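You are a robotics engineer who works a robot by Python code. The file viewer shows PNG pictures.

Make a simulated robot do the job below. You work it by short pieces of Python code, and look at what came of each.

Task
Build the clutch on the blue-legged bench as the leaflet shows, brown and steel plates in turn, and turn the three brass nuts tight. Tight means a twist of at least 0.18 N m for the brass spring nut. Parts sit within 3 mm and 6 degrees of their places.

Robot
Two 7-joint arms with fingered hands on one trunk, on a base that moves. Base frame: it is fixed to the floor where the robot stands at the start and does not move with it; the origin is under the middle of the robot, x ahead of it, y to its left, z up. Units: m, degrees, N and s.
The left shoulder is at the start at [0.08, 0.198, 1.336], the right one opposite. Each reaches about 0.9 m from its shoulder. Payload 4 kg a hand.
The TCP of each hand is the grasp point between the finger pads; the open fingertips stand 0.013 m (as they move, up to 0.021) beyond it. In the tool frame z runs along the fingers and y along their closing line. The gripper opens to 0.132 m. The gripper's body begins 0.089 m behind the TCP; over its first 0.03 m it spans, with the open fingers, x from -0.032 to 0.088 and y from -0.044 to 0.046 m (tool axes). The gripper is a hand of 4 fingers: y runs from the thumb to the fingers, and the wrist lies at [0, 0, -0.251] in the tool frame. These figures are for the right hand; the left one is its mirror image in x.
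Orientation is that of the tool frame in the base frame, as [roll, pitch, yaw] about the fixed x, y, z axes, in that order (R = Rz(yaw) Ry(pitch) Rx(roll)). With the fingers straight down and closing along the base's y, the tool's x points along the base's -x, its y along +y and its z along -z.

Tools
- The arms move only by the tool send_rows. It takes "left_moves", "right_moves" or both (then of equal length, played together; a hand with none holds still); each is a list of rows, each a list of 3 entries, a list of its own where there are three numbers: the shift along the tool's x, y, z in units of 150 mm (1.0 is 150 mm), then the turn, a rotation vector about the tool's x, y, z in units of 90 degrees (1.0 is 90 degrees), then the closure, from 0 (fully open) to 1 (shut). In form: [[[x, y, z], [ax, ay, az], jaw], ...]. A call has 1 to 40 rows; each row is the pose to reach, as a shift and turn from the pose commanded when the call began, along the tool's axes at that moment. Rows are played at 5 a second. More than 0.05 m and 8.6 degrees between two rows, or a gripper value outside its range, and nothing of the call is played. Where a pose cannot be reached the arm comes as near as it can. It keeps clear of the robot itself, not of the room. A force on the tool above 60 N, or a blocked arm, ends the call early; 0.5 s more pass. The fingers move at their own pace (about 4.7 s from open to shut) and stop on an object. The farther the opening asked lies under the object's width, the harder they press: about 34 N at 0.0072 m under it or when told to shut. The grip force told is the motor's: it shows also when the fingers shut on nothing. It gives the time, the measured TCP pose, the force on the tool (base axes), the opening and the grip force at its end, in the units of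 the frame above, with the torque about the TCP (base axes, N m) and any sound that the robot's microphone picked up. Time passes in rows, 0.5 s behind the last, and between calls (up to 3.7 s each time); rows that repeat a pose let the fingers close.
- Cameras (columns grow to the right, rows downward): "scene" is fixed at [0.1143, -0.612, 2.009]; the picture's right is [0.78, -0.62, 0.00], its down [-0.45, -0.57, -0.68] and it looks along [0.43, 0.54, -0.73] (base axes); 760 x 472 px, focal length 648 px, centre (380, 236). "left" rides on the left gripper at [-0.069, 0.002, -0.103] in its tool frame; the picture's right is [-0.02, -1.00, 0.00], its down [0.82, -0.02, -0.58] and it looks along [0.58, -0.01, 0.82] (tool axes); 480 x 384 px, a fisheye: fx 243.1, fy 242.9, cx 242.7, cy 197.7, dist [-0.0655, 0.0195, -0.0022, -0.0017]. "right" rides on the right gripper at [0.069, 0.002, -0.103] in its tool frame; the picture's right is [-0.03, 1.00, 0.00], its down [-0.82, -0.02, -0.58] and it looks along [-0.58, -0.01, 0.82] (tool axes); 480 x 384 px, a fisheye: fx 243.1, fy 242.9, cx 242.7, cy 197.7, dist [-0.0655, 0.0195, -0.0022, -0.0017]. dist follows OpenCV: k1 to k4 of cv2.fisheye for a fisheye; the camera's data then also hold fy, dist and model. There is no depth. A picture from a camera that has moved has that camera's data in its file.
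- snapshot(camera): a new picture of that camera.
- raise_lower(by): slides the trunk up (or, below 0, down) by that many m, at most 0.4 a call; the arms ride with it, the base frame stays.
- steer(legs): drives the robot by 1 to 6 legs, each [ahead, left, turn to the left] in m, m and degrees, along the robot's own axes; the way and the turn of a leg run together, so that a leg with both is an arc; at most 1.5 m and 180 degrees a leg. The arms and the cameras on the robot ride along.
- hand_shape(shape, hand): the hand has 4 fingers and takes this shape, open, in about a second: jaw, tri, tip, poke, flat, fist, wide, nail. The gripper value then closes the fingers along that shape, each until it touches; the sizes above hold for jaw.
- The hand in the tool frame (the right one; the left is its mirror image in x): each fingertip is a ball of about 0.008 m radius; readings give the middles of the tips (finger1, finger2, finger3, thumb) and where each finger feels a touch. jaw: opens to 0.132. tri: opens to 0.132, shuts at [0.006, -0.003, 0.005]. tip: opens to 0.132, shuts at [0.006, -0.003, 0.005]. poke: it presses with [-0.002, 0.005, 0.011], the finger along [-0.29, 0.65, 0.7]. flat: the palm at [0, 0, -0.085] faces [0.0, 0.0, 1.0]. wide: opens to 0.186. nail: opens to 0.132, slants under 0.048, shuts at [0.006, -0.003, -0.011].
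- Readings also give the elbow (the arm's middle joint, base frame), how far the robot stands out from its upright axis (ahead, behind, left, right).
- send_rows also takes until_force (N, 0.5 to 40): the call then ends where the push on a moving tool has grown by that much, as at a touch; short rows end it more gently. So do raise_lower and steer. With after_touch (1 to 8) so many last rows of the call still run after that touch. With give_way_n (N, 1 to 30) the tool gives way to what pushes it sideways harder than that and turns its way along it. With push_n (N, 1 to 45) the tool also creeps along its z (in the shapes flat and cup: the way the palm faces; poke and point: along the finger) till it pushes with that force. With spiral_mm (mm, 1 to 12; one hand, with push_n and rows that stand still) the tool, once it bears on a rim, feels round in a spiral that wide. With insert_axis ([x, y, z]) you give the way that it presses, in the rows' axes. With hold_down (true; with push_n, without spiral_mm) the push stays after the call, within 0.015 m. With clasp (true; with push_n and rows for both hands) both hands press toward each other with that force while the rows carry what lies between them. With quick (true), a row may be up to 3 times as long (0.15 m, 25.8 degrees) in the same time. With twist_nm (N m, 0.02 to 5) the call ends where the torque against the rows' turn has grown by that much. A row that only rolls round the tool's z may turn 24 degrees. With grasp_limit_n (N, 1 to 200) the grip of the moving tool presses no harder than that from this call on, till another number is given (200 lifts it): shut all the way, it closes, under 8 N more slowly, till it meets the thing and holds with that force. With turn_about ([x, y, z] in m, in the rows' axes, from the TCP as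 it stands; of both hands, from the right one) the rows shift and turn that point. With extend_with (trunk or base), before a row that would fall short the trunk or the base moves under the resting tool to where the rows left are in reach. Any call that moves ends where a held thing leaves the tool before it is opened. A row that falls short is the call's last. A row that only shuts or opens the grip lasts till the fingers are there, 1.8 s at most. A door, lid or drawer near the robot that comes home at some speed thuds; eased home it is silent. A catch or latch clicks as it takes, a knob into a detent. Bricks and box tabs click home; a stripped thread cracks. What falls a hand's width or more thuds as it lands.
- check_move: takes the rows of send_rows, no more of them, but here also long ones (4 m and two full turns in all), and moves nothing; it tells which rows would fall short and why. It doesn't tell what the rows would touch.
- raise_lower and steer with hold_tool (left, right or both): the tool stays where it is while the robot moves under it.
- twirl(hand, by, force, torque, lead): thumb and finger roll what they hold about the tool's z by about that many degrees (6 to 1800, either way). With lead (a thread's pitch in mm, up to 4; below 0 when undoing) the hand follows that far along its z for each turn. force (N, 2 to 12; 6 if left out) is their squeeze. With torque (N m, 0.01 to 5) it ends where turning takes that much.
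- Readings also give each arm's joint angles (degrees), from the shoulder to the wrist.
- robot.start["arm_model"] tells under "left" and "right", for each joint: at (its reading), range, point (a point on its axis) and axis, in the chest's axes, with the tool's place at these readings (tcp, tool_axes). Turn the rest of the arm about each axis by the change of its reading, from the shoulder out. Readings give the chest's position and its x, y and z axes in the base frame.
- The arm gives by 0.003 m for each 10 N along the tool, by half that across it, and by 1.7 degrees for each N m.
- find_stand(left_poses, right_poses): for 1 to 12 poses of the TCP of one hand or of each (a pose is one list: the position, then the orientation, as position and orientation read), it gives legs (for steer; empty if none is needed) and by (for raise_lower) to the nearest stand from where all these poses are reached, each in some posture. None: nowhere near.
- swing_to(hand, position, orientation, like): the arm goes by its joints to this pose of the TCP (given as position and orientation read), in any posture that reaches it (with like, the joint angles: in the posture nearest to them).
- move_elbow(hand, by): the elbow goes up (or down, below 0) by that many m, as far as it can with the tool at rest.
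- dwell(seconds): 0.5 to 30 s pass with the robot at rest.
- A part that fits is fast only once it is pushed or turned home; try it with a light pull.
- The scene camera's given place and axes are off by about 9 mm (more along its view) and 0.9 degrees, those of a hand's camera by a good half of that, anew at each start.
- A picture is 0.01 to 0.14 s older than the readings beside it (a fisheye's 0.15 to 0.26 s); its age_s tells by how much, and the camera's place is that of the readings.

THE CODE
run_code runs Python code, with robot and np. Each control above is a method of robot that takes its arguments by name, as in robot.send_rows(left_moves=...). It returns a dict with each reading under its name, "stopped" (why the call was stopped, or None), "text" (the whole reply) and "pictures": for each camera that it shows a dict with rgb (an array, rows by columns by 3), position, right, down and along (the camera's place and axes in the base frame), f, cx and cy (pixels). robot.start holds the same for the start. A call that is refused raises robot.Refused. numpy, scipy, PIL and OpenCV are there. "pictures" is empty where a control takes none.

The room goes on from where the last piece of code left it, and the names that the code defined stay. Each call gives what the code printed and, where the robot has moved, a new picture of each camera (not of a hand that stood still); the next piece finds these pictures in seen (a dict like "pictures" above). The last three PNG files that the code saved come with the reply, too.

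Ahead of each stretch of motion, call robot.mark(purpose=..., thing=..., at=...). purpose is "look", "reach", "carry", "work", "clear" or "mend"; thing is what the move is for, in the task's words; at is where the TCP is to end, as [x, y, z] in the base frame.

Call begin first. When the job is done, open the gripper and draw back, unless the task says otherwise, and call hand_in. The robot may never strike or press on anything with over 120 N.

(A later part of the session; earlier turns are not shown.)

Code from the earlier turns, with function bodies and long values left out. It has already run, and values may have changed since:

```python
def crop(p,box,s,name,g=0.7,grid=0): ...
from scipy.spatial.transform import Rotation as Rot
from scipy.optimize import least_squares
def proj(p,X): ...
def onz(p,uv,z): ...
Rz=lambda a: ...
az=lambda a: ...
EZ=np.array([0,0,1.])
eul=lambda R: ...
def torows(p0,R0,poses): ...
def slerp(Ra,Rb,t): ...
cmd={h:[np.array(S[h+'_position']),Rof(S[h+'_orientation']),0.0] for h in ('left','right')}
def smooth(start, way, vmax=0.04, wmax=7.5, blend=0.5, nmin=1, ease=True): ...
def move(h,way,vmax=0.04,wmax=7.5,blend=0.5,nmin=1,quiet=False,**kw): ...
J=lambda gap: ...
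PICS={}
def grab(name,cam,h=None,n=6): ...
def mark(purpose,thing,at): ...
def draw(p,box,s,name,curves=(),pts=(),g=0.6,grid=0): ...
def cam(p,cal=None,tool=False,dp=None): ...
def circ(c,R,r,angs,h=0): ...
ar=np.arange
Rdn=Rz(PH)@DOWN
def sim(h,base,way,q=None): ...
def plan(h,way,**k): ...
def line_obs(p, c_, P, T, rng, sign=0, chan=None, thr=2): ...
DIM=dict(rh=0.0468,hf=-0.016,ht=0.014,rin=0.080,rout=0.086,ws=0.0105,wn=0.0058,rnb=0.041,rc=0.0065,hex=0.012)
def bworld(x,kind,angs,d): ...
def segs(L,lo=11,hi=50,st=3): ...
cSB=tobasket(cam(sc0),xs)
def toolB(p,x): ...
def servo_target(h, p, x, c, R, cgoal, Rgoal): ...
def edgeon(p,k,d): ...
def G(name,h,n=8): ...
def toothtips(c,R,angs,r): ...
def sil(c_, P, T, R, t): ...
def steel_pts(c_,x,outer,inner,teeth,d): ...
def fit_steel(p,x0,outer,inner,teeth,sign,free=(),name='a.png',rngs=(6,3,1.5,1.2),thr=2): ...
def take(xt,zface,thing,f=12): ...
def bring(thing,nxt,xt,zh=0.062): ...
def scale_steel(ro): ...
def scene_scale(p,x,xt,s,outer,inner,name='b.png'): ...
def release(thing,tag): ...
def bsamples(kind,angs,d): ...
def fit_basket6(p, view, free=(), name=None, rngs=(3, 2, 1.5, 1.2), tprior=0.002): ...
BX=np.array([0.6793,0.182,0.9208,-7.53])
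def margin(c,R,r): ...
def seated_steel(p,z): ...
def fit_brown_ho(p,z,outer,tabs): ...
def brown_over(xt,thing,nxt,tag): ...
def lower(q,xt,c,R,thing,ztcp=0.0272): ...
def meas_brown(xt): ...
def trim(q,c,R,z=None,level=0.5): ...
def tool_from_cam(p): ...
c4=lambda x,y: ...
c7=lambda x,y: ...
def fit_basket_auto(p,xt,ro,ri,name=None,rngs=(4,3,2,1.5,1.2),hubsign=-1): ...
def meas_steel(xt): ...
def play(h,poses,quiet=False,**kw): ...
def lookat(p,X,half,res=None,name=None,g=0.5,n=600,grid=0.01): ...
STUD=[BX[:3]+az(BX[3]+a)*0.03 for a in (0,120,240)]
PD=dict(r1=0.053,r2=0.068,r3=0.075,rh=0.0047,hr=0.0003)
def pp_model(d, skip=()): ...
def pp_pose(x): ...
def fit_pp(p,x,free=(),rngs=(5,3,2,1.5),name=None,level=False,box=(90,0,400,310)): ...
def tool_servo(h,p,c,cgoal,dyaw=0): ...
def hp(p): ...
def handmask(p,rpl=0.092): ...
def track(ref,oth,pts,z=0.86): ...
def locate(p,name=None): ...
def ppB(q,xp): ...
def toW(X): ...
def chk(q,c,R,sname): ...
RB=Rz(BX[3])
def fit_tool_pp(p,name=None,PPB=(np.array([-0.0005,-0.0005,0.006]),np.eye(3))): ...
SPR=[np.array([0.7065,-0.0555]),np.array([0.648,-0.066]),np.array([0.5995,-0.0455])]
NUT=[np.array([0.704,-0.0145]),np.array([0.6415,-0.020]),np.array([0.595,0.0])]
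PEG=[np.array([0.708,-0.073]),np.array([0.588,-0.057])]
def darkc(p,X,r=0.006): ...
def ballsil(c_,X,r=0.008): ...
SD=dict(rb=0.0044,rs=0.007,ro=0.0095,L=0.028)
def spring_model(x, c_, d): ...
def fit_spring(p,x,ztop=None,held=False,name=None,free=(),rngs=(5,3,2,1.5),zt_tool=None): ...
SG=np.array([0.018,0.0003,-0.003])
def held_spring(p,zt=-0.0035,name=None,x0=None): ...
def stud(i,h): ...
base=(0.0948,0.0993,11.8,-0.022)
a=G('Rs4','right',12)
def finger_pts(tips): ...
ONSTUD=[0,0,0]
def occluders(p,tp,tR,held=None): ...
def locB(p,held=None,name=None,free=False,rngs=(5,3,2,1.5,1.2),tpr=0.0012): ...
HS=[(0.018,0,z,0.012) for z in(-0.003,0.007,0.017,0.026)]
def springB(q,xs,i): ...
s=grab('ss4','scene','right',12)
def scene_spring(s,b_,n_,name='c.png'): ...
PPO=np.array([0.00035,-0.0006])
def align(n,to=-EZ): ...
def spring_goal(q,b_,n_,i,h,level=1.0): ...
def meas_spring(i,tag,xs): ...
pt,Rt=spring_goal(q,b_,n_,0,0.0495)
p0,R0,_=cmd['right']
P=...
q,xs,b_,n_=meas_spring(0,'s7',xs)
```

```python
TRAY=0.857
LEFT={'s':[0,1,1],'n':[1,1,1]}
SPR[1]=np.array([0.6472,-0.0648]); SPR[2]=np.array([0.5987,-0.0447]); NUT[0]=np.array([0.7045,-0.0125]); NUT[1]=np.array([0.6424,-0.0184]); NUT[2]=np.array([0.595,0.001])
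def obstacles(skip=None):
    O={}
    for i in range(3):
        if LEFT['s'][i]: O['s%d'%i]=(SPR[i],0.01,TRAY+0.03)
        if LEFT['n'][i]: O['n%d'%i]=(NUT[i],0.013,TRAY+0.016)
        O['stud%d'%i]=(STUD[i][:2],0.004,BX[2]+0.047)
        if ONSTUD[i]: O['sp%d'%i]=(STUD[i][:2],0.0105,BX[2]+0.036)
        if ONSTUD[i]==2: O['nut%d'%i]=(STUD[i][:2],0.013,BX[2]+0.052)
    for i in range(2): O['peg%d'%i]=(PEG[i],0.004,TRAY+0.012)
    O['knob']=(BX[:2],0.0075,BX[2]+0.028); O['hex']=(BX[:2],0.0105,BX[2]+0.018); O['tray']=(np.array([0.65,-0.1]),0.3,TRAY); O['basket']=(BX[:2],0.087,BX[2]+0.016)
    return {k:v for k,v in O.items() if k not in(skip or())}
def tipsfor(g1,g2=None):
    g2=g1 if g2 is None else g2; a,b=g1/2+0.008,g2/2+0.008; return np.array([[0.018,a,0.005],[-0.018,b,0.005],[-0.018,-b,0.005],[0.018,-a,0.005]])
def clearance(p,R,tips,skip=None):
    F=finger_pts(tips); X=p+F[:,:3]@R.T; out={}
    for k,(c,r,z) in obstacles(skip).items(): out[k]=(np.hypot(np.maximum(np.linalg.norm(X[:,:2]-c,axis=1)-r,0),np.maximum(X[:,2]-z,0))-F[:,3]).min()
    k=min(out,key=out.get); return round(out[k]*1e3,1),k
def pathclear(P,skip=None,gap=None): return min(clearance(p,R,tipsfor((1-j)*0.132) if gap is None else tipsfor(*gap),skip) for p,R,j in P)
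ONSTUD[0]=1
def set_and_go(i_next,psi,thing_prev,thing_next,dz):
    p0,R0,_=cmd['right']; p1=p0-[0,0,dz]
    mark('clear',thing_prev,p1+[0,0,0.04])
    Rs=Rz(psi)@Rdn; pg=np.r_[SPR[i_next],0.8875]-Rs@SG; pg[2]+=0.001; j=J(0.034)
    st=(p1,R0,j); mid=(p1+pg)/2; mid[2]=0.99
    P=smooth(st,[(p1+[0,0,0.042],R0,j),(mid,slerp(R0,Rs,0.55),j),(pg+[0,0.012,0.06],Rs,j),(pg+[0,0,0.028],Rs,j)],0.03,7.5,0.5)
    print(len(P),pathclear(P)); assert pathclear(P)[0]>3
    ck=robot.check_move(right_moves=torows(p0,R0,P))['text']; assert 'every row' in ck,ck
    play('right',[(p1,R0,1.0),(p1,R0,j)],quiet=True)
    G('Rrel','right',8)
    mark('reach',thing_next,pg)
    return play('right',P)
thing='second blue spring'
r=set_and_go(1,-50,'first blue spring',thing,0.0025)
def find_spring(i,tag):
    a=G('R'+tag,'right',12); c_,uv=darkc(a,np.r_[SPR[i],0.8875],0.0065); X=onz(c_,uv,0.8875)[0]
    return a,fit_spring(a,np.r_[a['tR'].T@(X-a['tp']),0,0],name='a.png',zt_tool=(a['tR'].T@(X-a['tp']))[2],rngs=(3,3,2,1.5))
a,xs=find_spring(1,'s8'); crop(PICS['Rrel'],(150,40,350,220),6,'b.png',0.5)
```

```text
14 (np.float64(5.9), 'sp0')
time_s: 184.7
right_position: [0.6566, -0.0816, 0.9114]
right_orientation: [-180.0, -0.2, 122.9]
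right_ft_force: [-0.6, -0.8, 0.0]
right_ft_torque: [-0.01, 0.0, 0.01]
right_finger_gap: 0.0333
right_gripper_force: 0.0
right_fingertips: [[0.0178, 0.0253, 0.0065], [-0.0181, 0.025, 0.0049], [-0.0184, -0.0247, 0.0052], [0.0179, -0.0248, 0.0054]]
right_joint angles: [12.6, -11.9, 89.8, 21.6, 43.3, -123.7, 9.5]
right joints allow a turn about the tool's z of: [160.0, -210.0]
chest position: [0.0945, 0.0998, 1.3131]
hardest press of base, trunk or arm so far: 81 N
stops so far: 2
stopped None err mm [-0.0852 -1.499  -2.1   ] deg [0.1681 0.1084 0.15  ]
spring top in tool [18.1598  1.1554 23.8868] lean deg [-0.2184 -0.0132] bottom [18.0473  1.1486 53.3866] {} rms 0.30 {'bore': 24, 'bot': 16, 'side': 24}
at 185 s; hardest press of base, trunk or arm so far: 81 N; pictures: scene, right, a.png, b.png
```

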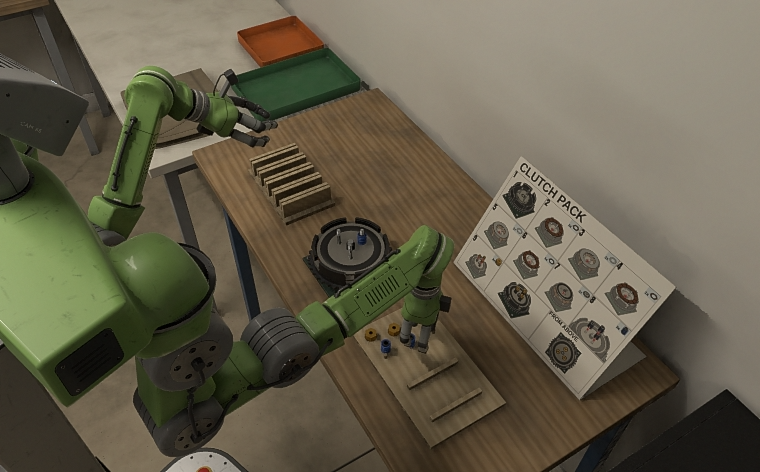

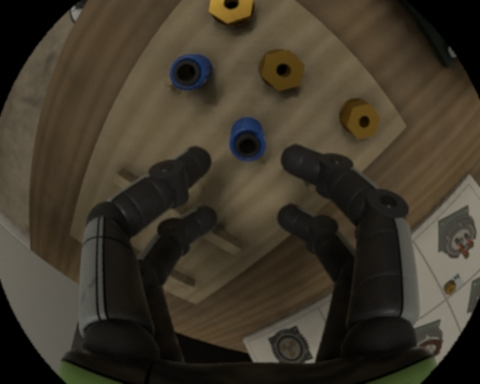

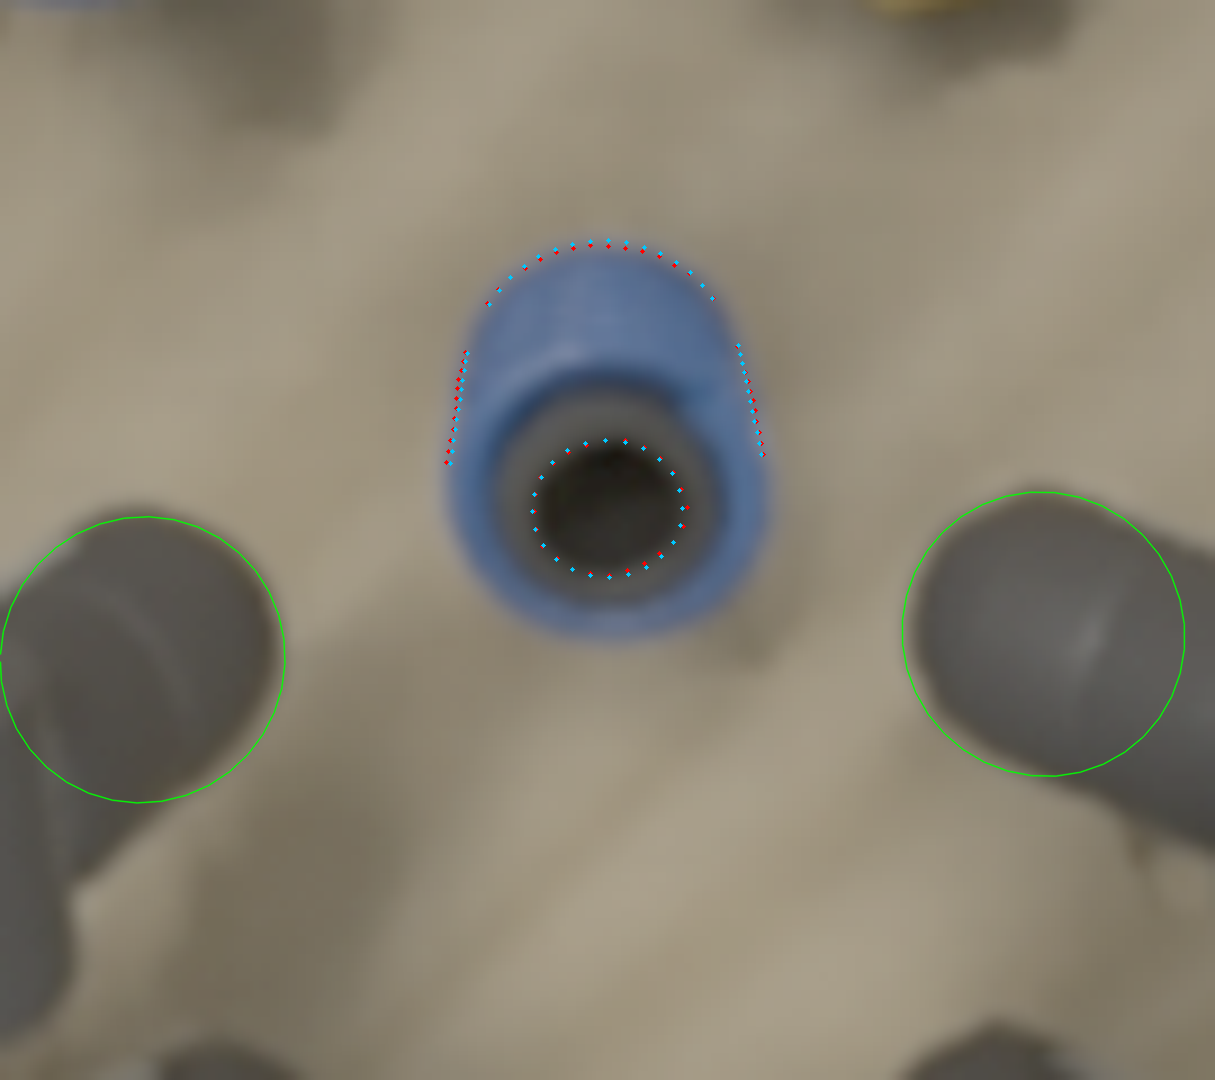

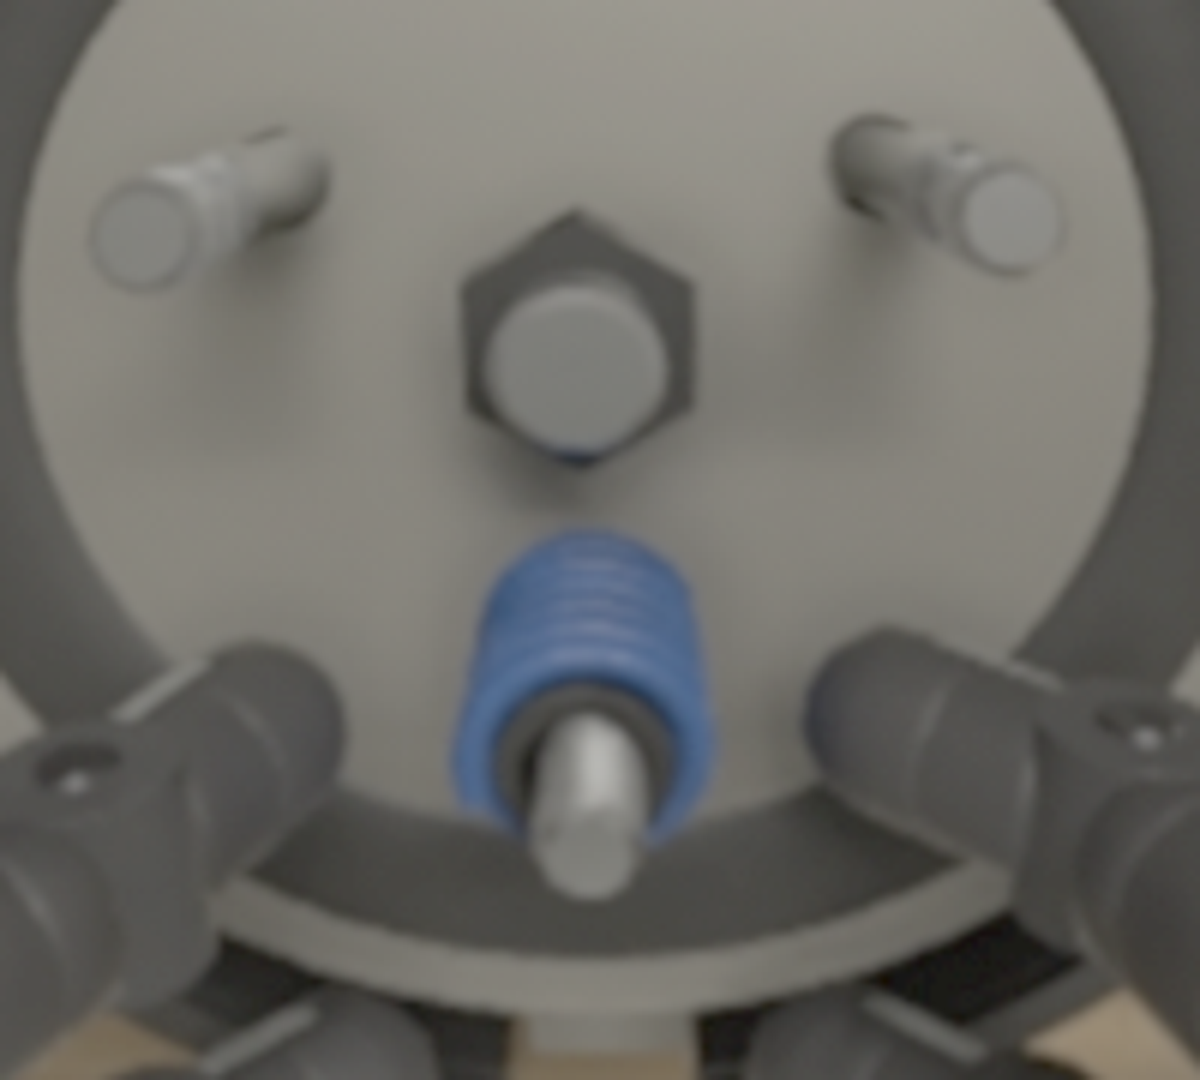

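```python
SG=np.array([0.018,0.0,-0.003])
def grip_spring(a,xs,tag):
    pt,Rt=tool_servo('right',a,xs[:3],SG); mark('reach',thing,pt)
    move('right',[(pt,Rt,J(0.029))],vmax=0.012,blend=0.3,quiet=True)
    a=G('R'+tag,'right',12); c_,uv=darkc(a,a['tp']+a['tR']@SG,0.0065); t=onz(cam(a,tool=True),uv,SG[2])[0]
    xs=fit_spring(a,np.r_[t,0,0],zt_tool=SG[2],rngs=(3,3,2,1.5))
    e=(xs[:3]-SG)[:2]; P=[]
    assert np.linalg.norm(e)<0.004
    if np.linalg.norm(e)>0.001: pt,Rt=tool_servo('right',a,xs[:3],np.r_[SG[:2],xs[2]]); P=[(pt,Rt,J(0.029))]
    r=play('right',P+[(pt,Rt,1.0)],grasp_limit_n=8)
    a=G('R'+tag+'h','right',12); return a,held_spring(a,zt=xs[2],name='a.png')
a,xs=grip_spring(a,xs,'s9'); LEFT['s'][1]=0
def spring_way(i,psi):
    Rt=Rz(psi)@Rdn; pt=stud(i,0.055)-Rt@np.array([0.018,0,0.026]); p0,R0,_=cmd['right']; mid=(p0+pt)/2; mid[2]=0.997
    return [(p0+[0,0,0.045],R0,1.0),(mid,slerp(R0,Rt,0.6),1.0),(pt+[0,-0.012,0.005],Rt,1.0),(pt,Rt,1.0)]
for psi in(-75,-85,-95,-105):
    way=spring_way(2,psi); pt,Rt,_=way[-1]; print(psi,clearance(pt-[0,0,0.049],Rt,tipsfor(0.034),['stud2']),clearance(pt-[0,0,0.049],Rt,tipsfor(0.034),['stud2','basket']))
way=spring_way(2,-90); sim('right',base,[(w[0],w[1]) for w in way]); print(robot.check_move(right_moves=torows(*cmd['right'][:2],plan('right',way)))['text'])
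```

```text
spring top in tool [18.2759  1.0064 -2.9299] lean deg [-0.2442 -0.0075] bottom [18.1502  1.0026 26.5698] {} rms 0.46 {'bore': 24, 'bot': 16, 'side': 24}
time_s: 188.6
right_position: [0.6592, -0.0814, 0.8853]
right_orientation: [-179.9, -0.2, 123.0]
right_ft_force: [-0.1, -0.2, 0.8]
right_ft_torque: [-0.02, 0.01, 0.0]
right_finger_gap: 0.0115
right_gripper_force: 8.3
right_fingertips: [[0.0185, 0.0149, 0.0048], [-0.0189, 0.0072, 0.0038], [-0.0187, -0.0035, 0.0036], [0.0174, -0.016, 0.0051]]
right_touch: [[0.0193, 0.0098, 0.0052], -, -, [0.0183, -0.01, 0.0049]]
right_joint angles: [12.3, -11.3, 85.4, 22.5, 40.6, -119.2, 7.1]
right joints allow a turn about the tool's z of: [170.0, -210.0]
chest position: [0.0945, 0.0996, 1.3131]
hardest press of base, trunk or arm so far: 81 N
stops so far: 2
stopped None err mm [ 0.9323 -2.8349 -1.3132] deg [0.1137 0.1925 0.2502]
spring top in tool [17.441   0.3506 -2.9928] lean deg [-0.3745 -1.5531] bottom [17.2483 -0.4488 26.4957] {} rms 0.30 {'bore': 24, 'bot': 16, 'side': 5}
-75 (np.float64(-1.0), 'sp0') (np.float64(-1.0), 'sp0')
-85 (np.float64(3.0), 'basket') (np.float64(4.2), 'sp0')
-95 (np.float64(3.0), 'basket') (np.float64(10.5), 'sp0')
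-105 (np.float64(3.0), 'basket') (np.float64(16.8), 'hex')
    [  12.  -11.   92.   20.   45. -126.   12.] 0.0 [ 0.352  -0.0785  1.1588]
    [  -2.   -3.   95.   16.   53. -138.   58.] 0.0 [ 0.3659 -0.0408  1.1883]
    [ -13.   10.   89.    7.   50. -134.   82.] 0.0 [0.3835 0.0009 1.2098]
    [ -14.   11.   87.    7.   49. -133.   82.] 0.0 [0.3858 0.0067 1.2084]
every row is in reach
right fingertips at the last pose, as now bent (base frame): [[0.675, 0.154, 0.996], [0.663, 0.12, 0.997], [0.652, 0.121, 0.997], [0.644, 0.158, 0.996]]
at 189 s; hardest press of base, trunk or arm so far: 81 N; pictures: scene, right, a.png
```

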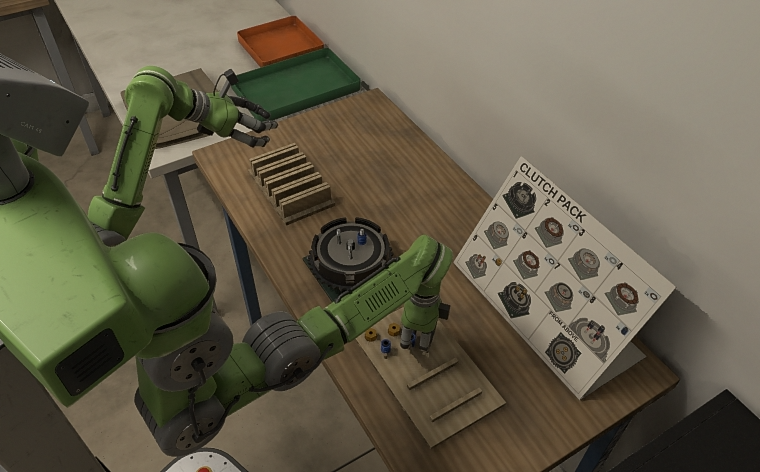

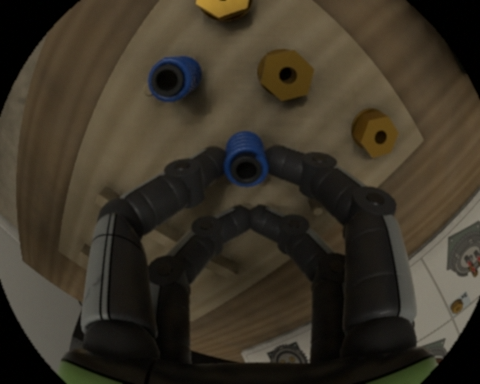

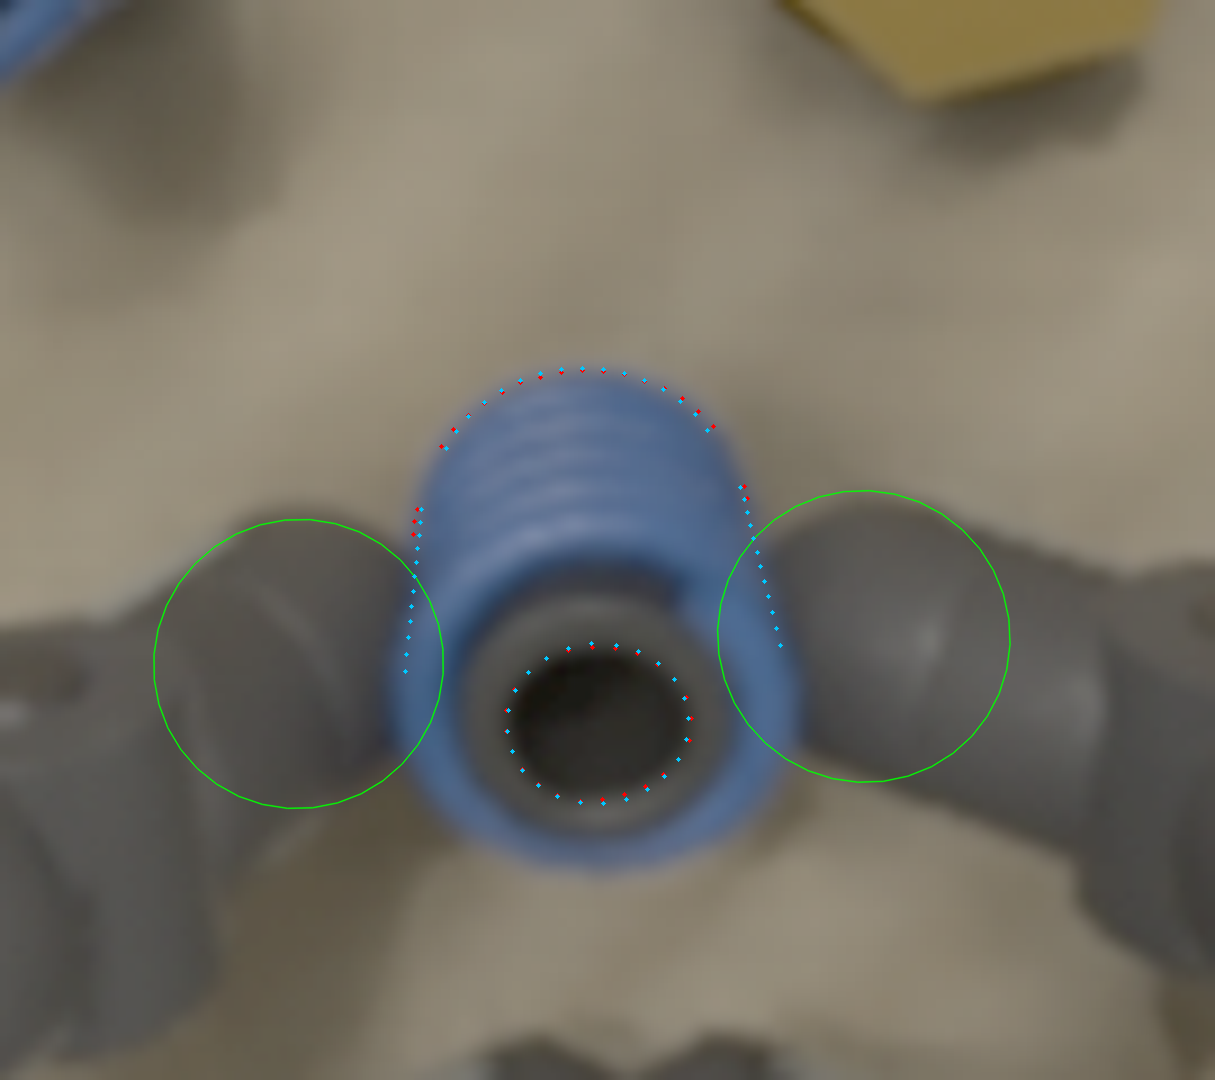

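```python
way=spring_way(2,-95); mark('carry',thing,way[-1][0]-[0,0,0.049])
r=move('right',way,vmax=0.03,blend=0.7)
q,xs,b_,n_=meas_spring(2,'s10',xs)
```

```text
time_s: 191.7
right_position: [0.6561, 0.141, 1.0004]
right_orientation: [179.8, 0.0, 78.3]
right_ft_force: [-0.5, -0.9, -0.4]
right_ft_torque: [0.0, 0.01, -0.01]
right_finger_gap: 0.0116
right_gripper_force: 8.0
right_fingertips: [[0.0185, 0.0149, 0.0048], [-0.0189, 0.0072, 0.0038], [-0.0183, -0.0032, 0.0048], [0.0174, -0.016, 0.0051]]
right_touch: [[0.0184, 0.01, 0.0045], -, -, [0.0176, -0.0102, 0.0048]]
right_joint angles: [-14.3, 10.3, 90.2, 3.5, 47.4, -130.7, 85.5]
right joints allow a turn about the tool's z of: [80.0, -280.0]
chest position: [0.0935, 0.0986, 1.3131]
hardest press of base, trunk or arm so far: 81 N
stops so far: 2
stopped None err mm [-1.1055  0.3812 -1.4   ] deg [-0.0415 -0.1956  0.55  ]
spring top in tool [17.2163  0.0777 -2.9385] lean deg [-0.429  -0.9654] bottom [16.9955 -0.4193 26.5565] {} rms 0.35 {'bore': 24, 'bot': 16, 'side': 4}
tool corr [ 0.8495 -0.1852  0.5353] [-0.0458  0.0377  0.003 ] [] rms 0.25 {'r1': 55, 'r2': 47, 'tin': 46, 'tout': 47} | vs cmd [-0.256   0.196  -0.8647] [-0.0871 -0.1577  0.5531]
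spring bottom from stud top [-0.8659 -0.8272  6.5621] lean [-0.8259 -0.4225]
at 192 s; hardest press of base, trunk or arm so far: 81 N; pictures: scene, right, b.png
```

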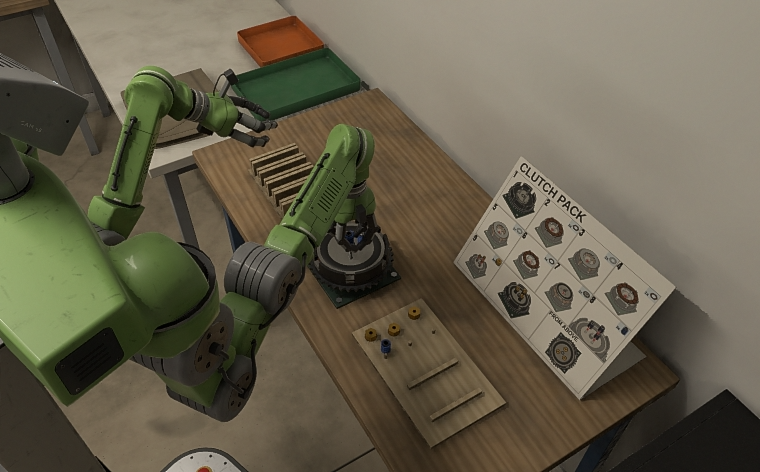

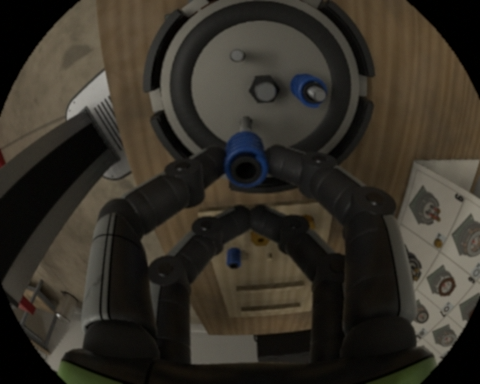

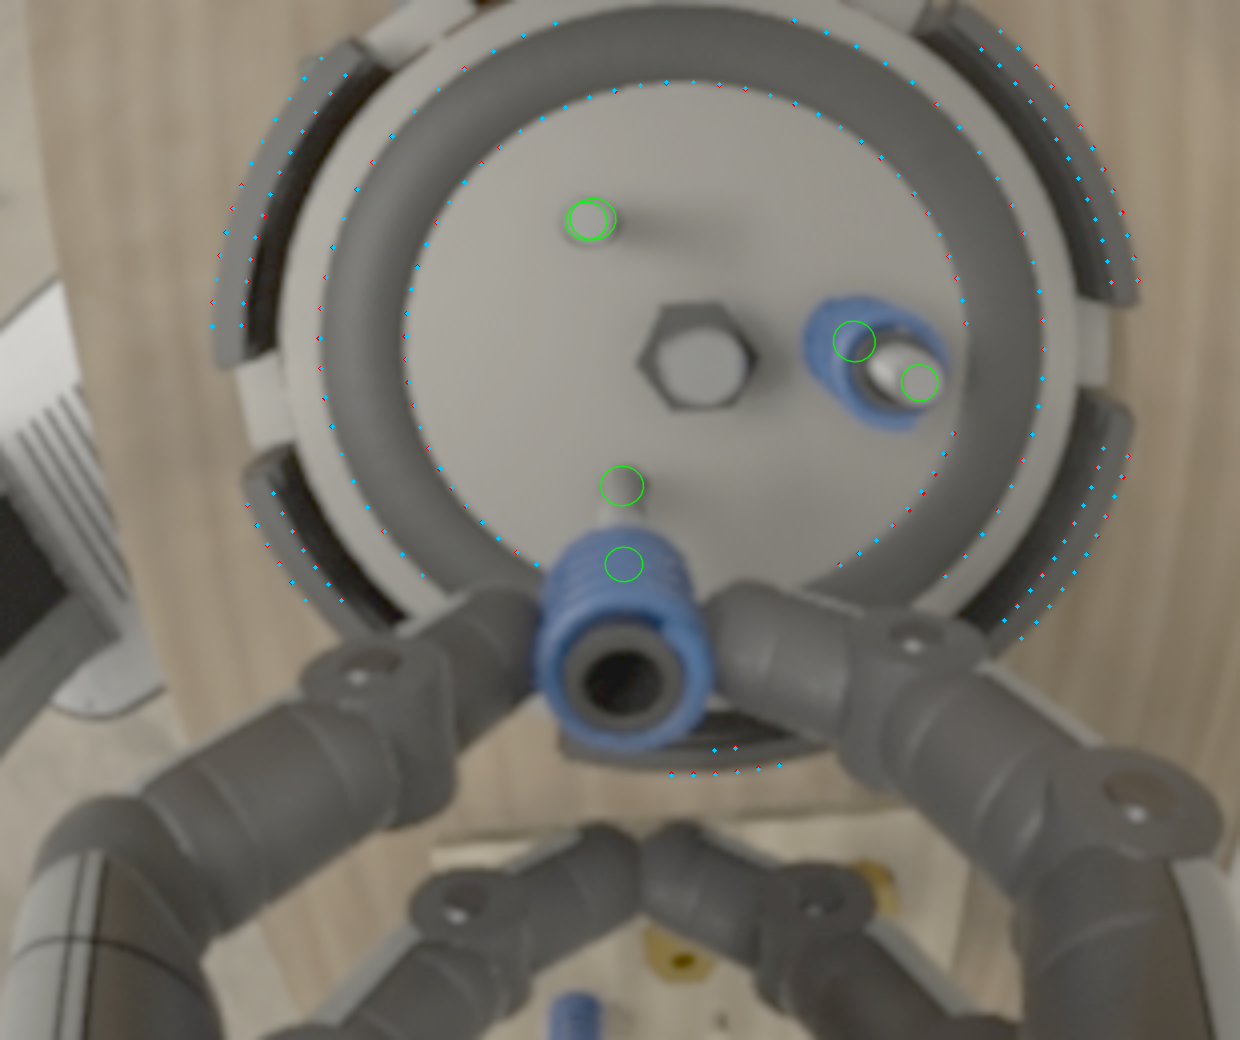

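```python
def put_spring(i,q,xs,b_,n_,tag):
    pt,Rt=spring_goal(q,b_,n_,i,0.0495)
    move('right',[(pt,Rt,1.0)],vmax=0.01,blend=0.2,nmin=2,quiet=True)
    q,xs,b_,n_=meas_spring(i,tag,xs)
    assert np.linalg.norm((b_-az(120*i)*0.03)[:2])<0.002
    P=[(*spring_goal(q,b_,n_,i,h),1.0) for h in(0.0475,0.044,0.039,0.034,0.029,0.024,0.019,0.014,0.010,0.007)]
    r=play('right',P,until_force=8)
    return meas_spring(i,tag+'d',xs)
q,xs,b_,n_=put_spring(2,q,xs,b_,n_,'s11')
```

```text
spring top in tool [17.2322  0.1288 -2.897 ] lean deg [-0.3987 -0.8308] bottom [17.0269 -0.2989 26.5992] {} rms 0.35 {'bore': 24, 'bot': 16, 'side': 5}
tool corr [ 0.0388  1.0194 -0.3056] [-0.0529  0.031   0.0029] [] rms 0.24 {'r1': 55, 'r2': 45, 'tin': 47, 'tout': 51} | vs cmd [-0.8231 -1.2633 -1.4014] [-0.1339  0.0413  0.3517]
spring bottom from stud top [-0.2819 -1.5367  1.8957] lean [-0.0543 -0.0528]
time_s: 194.8
right_position: [0.6577, 0.14, 0.9546]
right_orientation: [179.4, -0.4, 78.1]
right_ft_force: [0.0, -0.5, 1.2]
right_ft_torque: [-0.02, 0.02, 0.02]
right_finger_gap: 0.0095
right_gripper_force: 8.4
right_fingertips: [[0.0185, 0.0149, 0.0048], [-0.0189, 0.0072, 0.0038], [-0.0183, -0.0032, 0.0048], [0.0187, -0.0162, 0.0056]]
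right_touch: [[0.0187, 0.0103, 0.0045], -, -, [0.0181, -0.0098, 0.0046]]
right_joint angles: [-14.3, 6.3, 86.1, 7.7, 42.6, -123.2, 80.8]
right joints allow a turn about the tool's z of: [90.0, -280.0]
chest position: [0.0935, 0.0984, 1.3131]
hardest press of base, trunk or arm so far: 81 N
stops so far: 2
stopped None err mm [-0.5542 -2.7433 -1.0869] deg [-0.0843  0.2666  0.3505]
spring top in tool [22.4087  0.2607 -3.1601] lean deg [-11.6921   0.3581] bottom [16.5104  0.4413 25.7437] {} rms 0.49 {'bore': 9, 'bot': 16, 'side': 12}
tool corr [-0.2774  1.4575  2.0165] [-0.0585 -0.0074  0.0015] [] rms 0.21 {'r1': 42, 'r2': 44, 'tin': 37, 'tout': 37} | vs cmd [-0.8316 -1.2858  0.9296] [-0.1428  0.2594  0.3519]
spring bottom from stud top [  0.6109  -0.5175 -36.8212] lean [  0.1079 -11.159 ]
at 195 s; hardest press of base, trunk or arm so far: 81 N; pictures: scene, right, b.png
```

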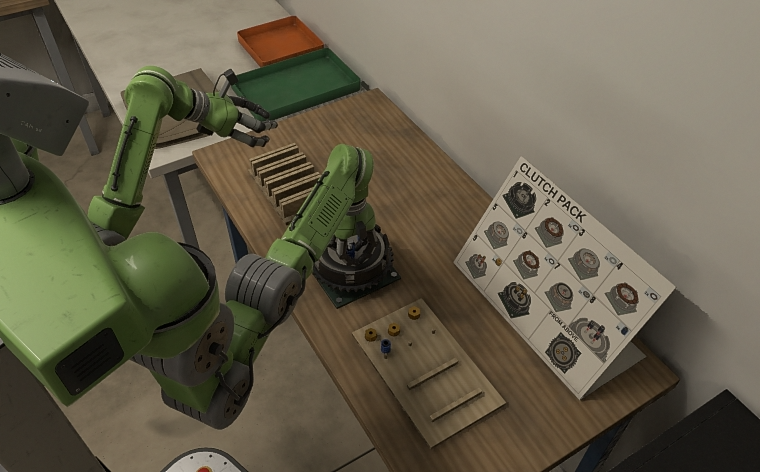

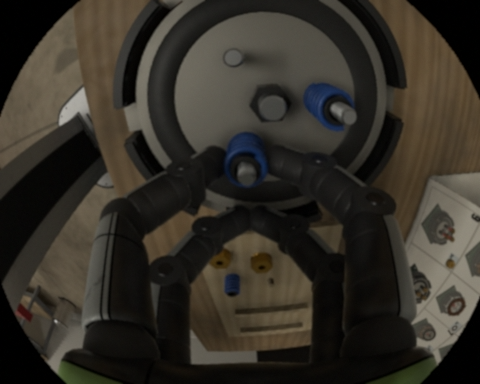

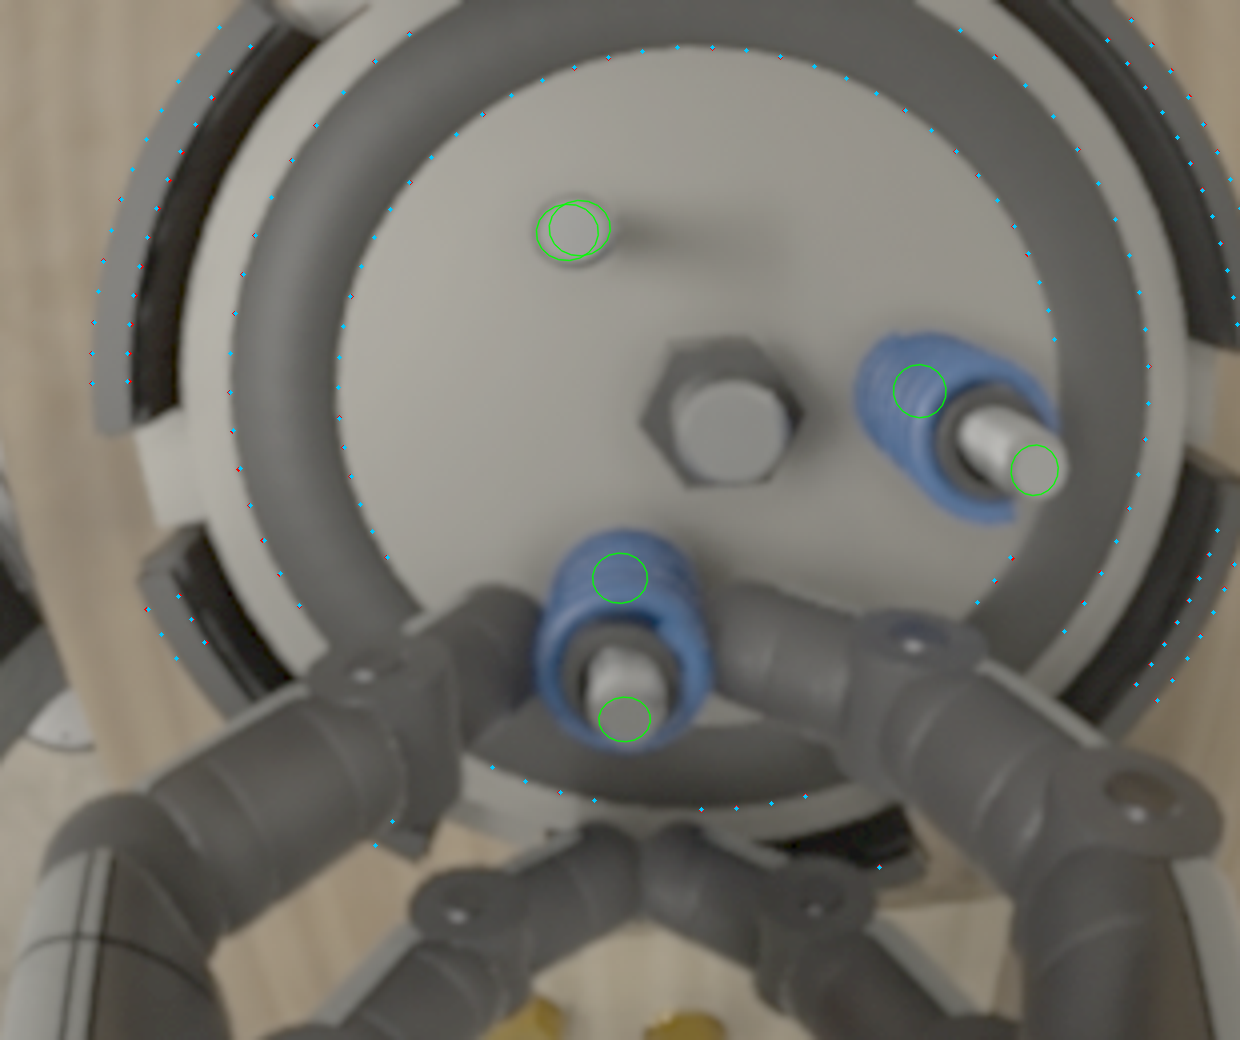

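```python
ONSTUD[2]=1
p0,R0,_=cmd['right']
for psi in(-30,-15,0,15,30,45):
    Rs=Rz(psi)@Rdn; pg=np.r_[SPR[2],0.8875]-Rs@SG; print(psi,clearance(pg,Rs,tipsfor(0.031),['s2','tray']))
    if psi in(-15,45):
        mid=(p0+pg)/2; mid[2]=0.99; Rt=Rz(95)@Rdn; pt=stud(1,0.055)-Rt@np.array([0.018,0,0.026]); m2=(pg+pt)/2; m2[2]=0.997
        sim('right',base,[(p0+[0,0,0.04],R0),(mid,slerp(R0,Rs,0.55)),(pg+[0,0,0.06],Rs),(pg,Rs),(m2,slerp(Rs,Rt,0.6)),(pt,Rt)])
for psi in(85,95,105,120):
    Rt=Rz(psi)@Rdn; pt=stud(1,0.006)-Rt@np.array([0.018,0,0.026]); print(psi,clearance(pt,Rt,tipsfor(0.034),['stud1','basket']))
```

```text
-30 (np.float64(3.0), 'peg1')
-15 (np.float64(0.4), 'n1')
    [ -15.   10.   89.    4.   46. -129.   85.] 0.0 [0.381  0.0055 1.2106]
    [  -4.  -10.   95.   25.   55. -142.   40.] 0.0 [ 0.3483 -0.039   1.1698]
    [   8.  -21.   87.   46.   57. -145.   -6.] 0.0 [ 0.3184 -0.0713  1.1193]
    [   8.  -20.   75.   51.   50. -134.  -14.] 0.0 [ 0.3125 -0.0717  1.0882]
    [  -9.   -0.   79.   38.   68. -157.  -45.] 0.0 [ 0.3715 -0.0167  1.1469]
    [ -22.   30.   45.   39.   63. -152.  -80.] 0.0 [0.4253 0.0645 1.1604]
0 (np.float64(-1.5), 'n1')
15 (np.float64(-1.5), 'n1')
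30 (np.float64(2.8), 'n1')
45 (np.float64(0.5), 'n2')
    [ -15.   10.   89.    4.   46. -129.   85.] 0.0 [0.381  0.0055 1.2106]
    [  -5.   -9.   93.   27.   57. -143.    9.] 0.0 [ 0.3498 -0.0357  1.1659]
    [   5.  -19.   79.   54.   64. -152.  -58.] 0.0 [ 0.322  -0.0662  1.1026]
    [   5.  -16.   65.   60.   55. -141.  -67.] 0.0 [ 0.315  -0.0669  1.0687]
    [ -10.    1.   77.   39.   69. -158.  -67.] 0.0 [ 0.373  -0.0126  1.1449]
    [ -22.   30.   48.   35.   61. -149.  -83.] 0.0 [0.4237 0.0635 1.1666]
85 (np.float64(4.5), 'sp0')
95 (np.float64(10.8), 'sp0')
105 (np.float64(17.0), 'hex')
120 (np.float64(21.8), 'hex')
at 195 s; hardest press of base, trunk or arm so far: 81 N; pictures: none, as the robot has not moved
```

```python
thing='third blue spring'; SG=np.array([0.018,0.0,-0.0015])
r=set_and_go(2,-35,'second blue spring',thing,0.002)
a,xs=find_spring(2,'s12')
print(a['tp']+a['tR']@xs[:3])
```

```text
13 (np.float64(6.0), 'sp2')
time_s: 199.3
right_position: [0.6116, -0.0591, 0.9138]
right_orientation: [-179.8, 0.0, 138.2]
right_ft_force: [0.0, -0.5, -0.4]
right_ft_torque: [0.03, 0.01, 0.01]
right_finger_gap: 0.0338
right_gripper_force: 0.0
right_fingertips: [[0.0181, 0.0251, 0.0051], [-0.0177, 0.025, 0.005], [-0.018, -0.025, 0.0052], [0.0181, -0.0247, 0.0047]]
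right_joint angles: [9.3, -23.7, 85.3, 45.2, 51.0, -135.9, 5.5]
right joints allow a turn about the tool's z of: [170.0, -200.0]
chest position: [0.094, 0.0992, 1.3141]
hardest press of base, trunk or arm so far: 81 N
stops so far: 2
stopped None err mm [-0.4239 -2.2974 -1.2   ] deg [-0.1486  0.1339  0.45  ]
spring top in tool [19.461   0.1057 26.4584] lean deg [-0.0244  0.1894] bottom [19.4485  0.2032 55.9583] {} rms 0.31 {'bore': 24, 'bot': 16, 'side': 24}
[ 0.5971 -0.0461  0.8873]
at 199 s; hardest press of base, trunk or arm so far: 81 N; pictures: scene, right, a.png
```

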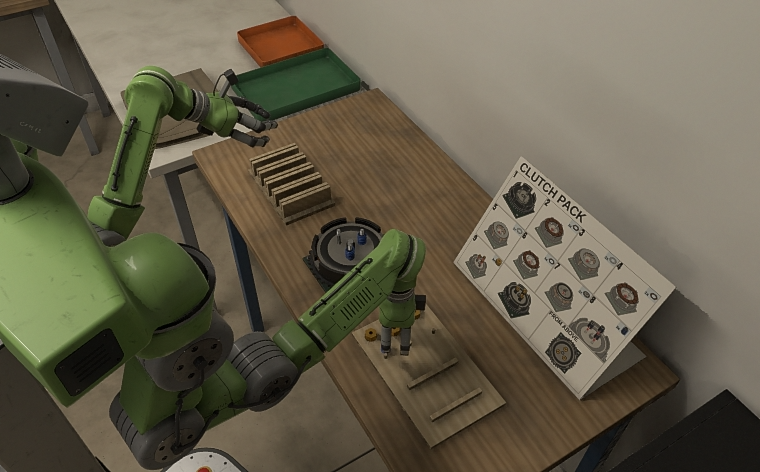

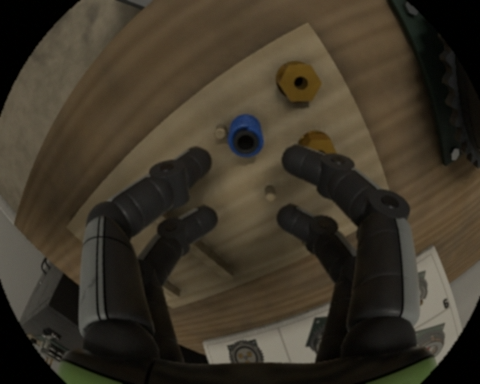

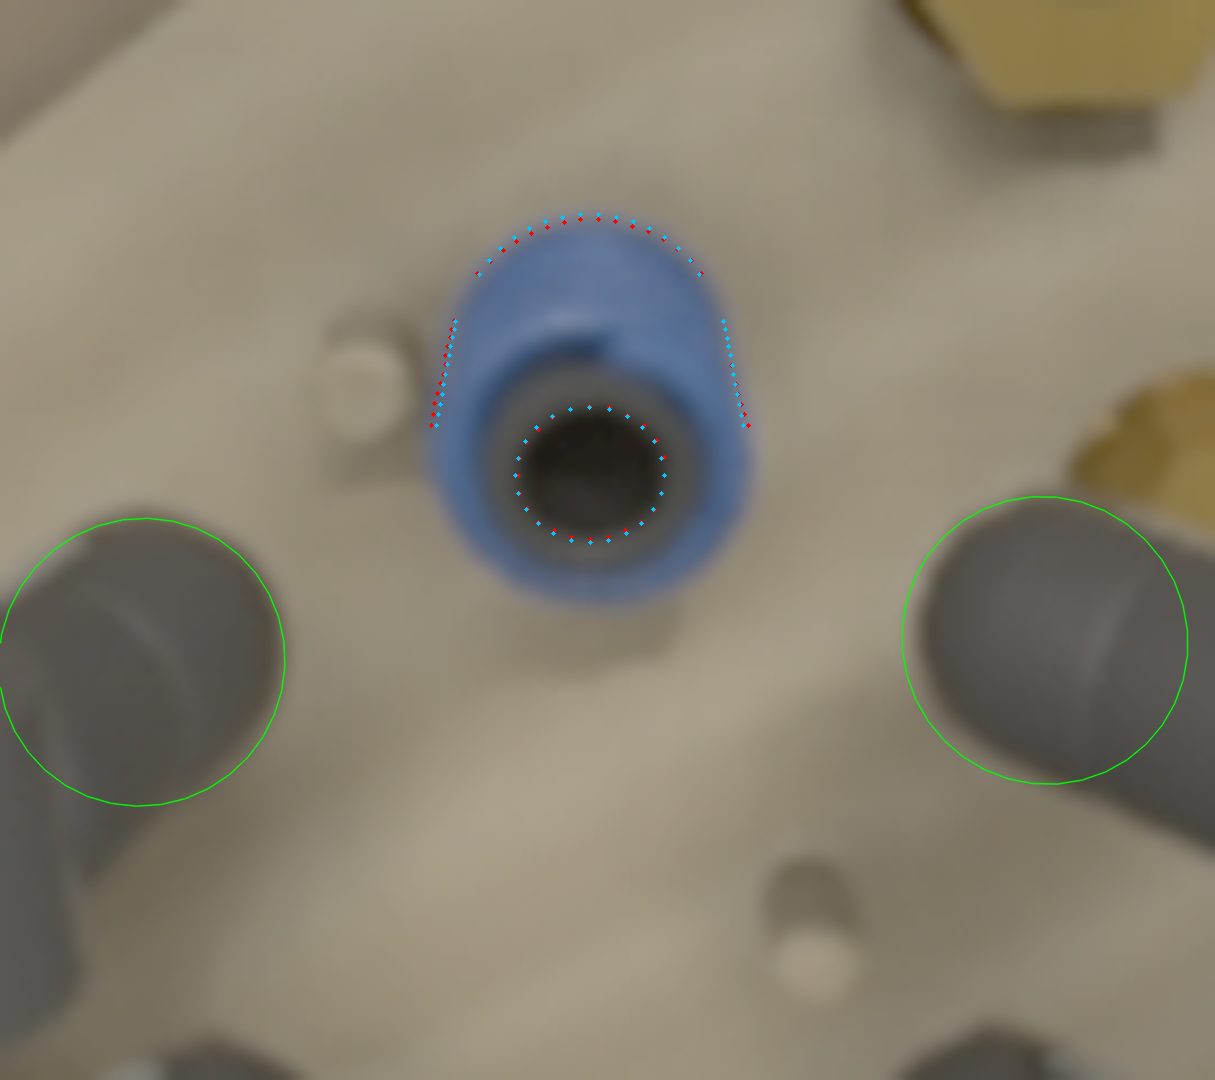

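```python
a,xs=grip_spring(a,xs,'s13'); LEFT['s'][2]=0
way=spring_way(1,95); way=[(p+[0,0,0.0015],R,j) for p,R,j in way]; way[1][0][2]=0.985
way[0]=(way[0][0],Rz(5)@way[0][1],1.0)
sim('right',base,[(w[0],w[1]) for w in way]); P=plan('right',way,vmax=0.03,blend=0.7,wmax=8.2); print(len(P),robot.check_move(right_moves=torows(*cmd['right'][:2],P))['text'])
print(pathclear(P,gap=(0.018,0)))
for p_,R_,_ in P: print(p_+R_@np.array([0.018,0,0.028]),eul(R_)[2])
```

```text
spring top in tool [18.7865 -0.9621 -1.5524] lean deg [-0.0256  0.0921] bottom [18.7733 -0.9147 27.9476] {} rms 0.38 {'bore': 24, 'bot': 16, 'side': 24}
time_s: 202.5
right_position: [0.6105, -0.0591, 0.8861]
right_orientation: [-179.9, 0.0, 138.2]
right_ft_force: [-0.2, 0.4, -0.1]
right_ft_torque: [0.01, 0.02, 0.02]
right_finger_gap: 0.0106
right_gripper_force: 7.9
right_fingertips: [[0.0182, 0.016, 0.005], [-0.0178, 0.0052, 0.0045], [-0.0176, -0.0066, 0.0043], [0.0179, -0.0156, 0.005]]
right_touch: [[0.0196, 0.0114, 0.0051], -, -, [0.0179, -0.0084, 0.0046]]
right_joint angles: [9.0, -23.6, 80.8, 46.8, 47.6, -131.0, 2.4]
right joints allow a turn about the tool's z of: [170.0, -200.0]
chest position: [0.0942, 0.0992, 1.3141]
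hardest press of base, trunk or arm so far: 81 N
stops so far: 2
stopped None err mm [ 0.7156 -3.1746 -0.9416] deg [-0.0743  0.0669  0.45  ]
spring top in tool [16.8267  0.9184 -2.3214] lean deg [ 0.4274 -0.2384] bottom [17.0467  0.7956 27.1775] {} rms 0.41 {'bore': 24, 'bot': 16, 'side': 6}
    [   9.  -24.   89.   44.   54. -140.    4.] 0.0 [ 0.3098 -0.0729  1.1209]
    [  -9.   -2.   78.   39.   65. -154.  -39.] 0.0 [ 0.367  -0.0188  1.1395]
    [ -21.   29.   48.   39.   66. -155.  -79.] 0.0 [0.4239 0.058  1.1611]
    [ -22.   31.   44.   40.   64. -153.  -80.] 0.0 [0.4257 0.0648 1.1603]
21 every row is in reach
right fingertips at the last pose, as now bent (base frame): [[0.651, 0.208, 0.997], [0.663, 0.244, 0.998], [0.674, 0.244, 0.998], [0.682, 0.207, 0.997]]
(np.float64(10.1), 'peg1')
[ 0.5963 -0.0439  0.8641] 138.29300939010628
[ 0.5961 -0.0439  0.8781] 139.9965522178244
[ 0.5963 -0.0403  0.8953] 144.038693379939
[ 0.5972 -0.0323  0.9093] 150.14748739202528
[ 0.5991 -0.02    0.9161] 157.7093365332073
[ 0.6015 -0.0072  0.9216] 165.54052972565356
[0.6042 0.0056 0.9271] 173.37172291129326
[0.6073 0.0184 0.9326] -178.79708391894903
[0.6106 0.0312 0.9382] -170.96589077414868
[0.6143 0.044  0.9437] -163.13469766338102
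[0.6184 0.0569 0.9492] -155.3035172914222
[0.6229 0.0708 0.9543] -147.47478751743722
[0.6282 0.0863 0.9588] -139.65030630031657
[0.6342 0.1035 0.9626] -131.8300525579754
[0.6405 0.1215 0.9661] -124.01152983925493
[0.6471 0.1398 0.9696] -116.19300711376097
[0.6538 0.1584 0.9731] -108.37448439052484
[0.6603 0.1775 0.9761] -100.79769130188522
[0.6651 0.1947 0.9769] -95.41510582385655
[0.6675 0.2055 0.9764] -92.65257561621941
[0.6678 0.2097 0.9753] -92.25000000000001
at 202 s; hardest press of base, trunk or arm so far: 81 N; pictures: scene, right, a.png
```

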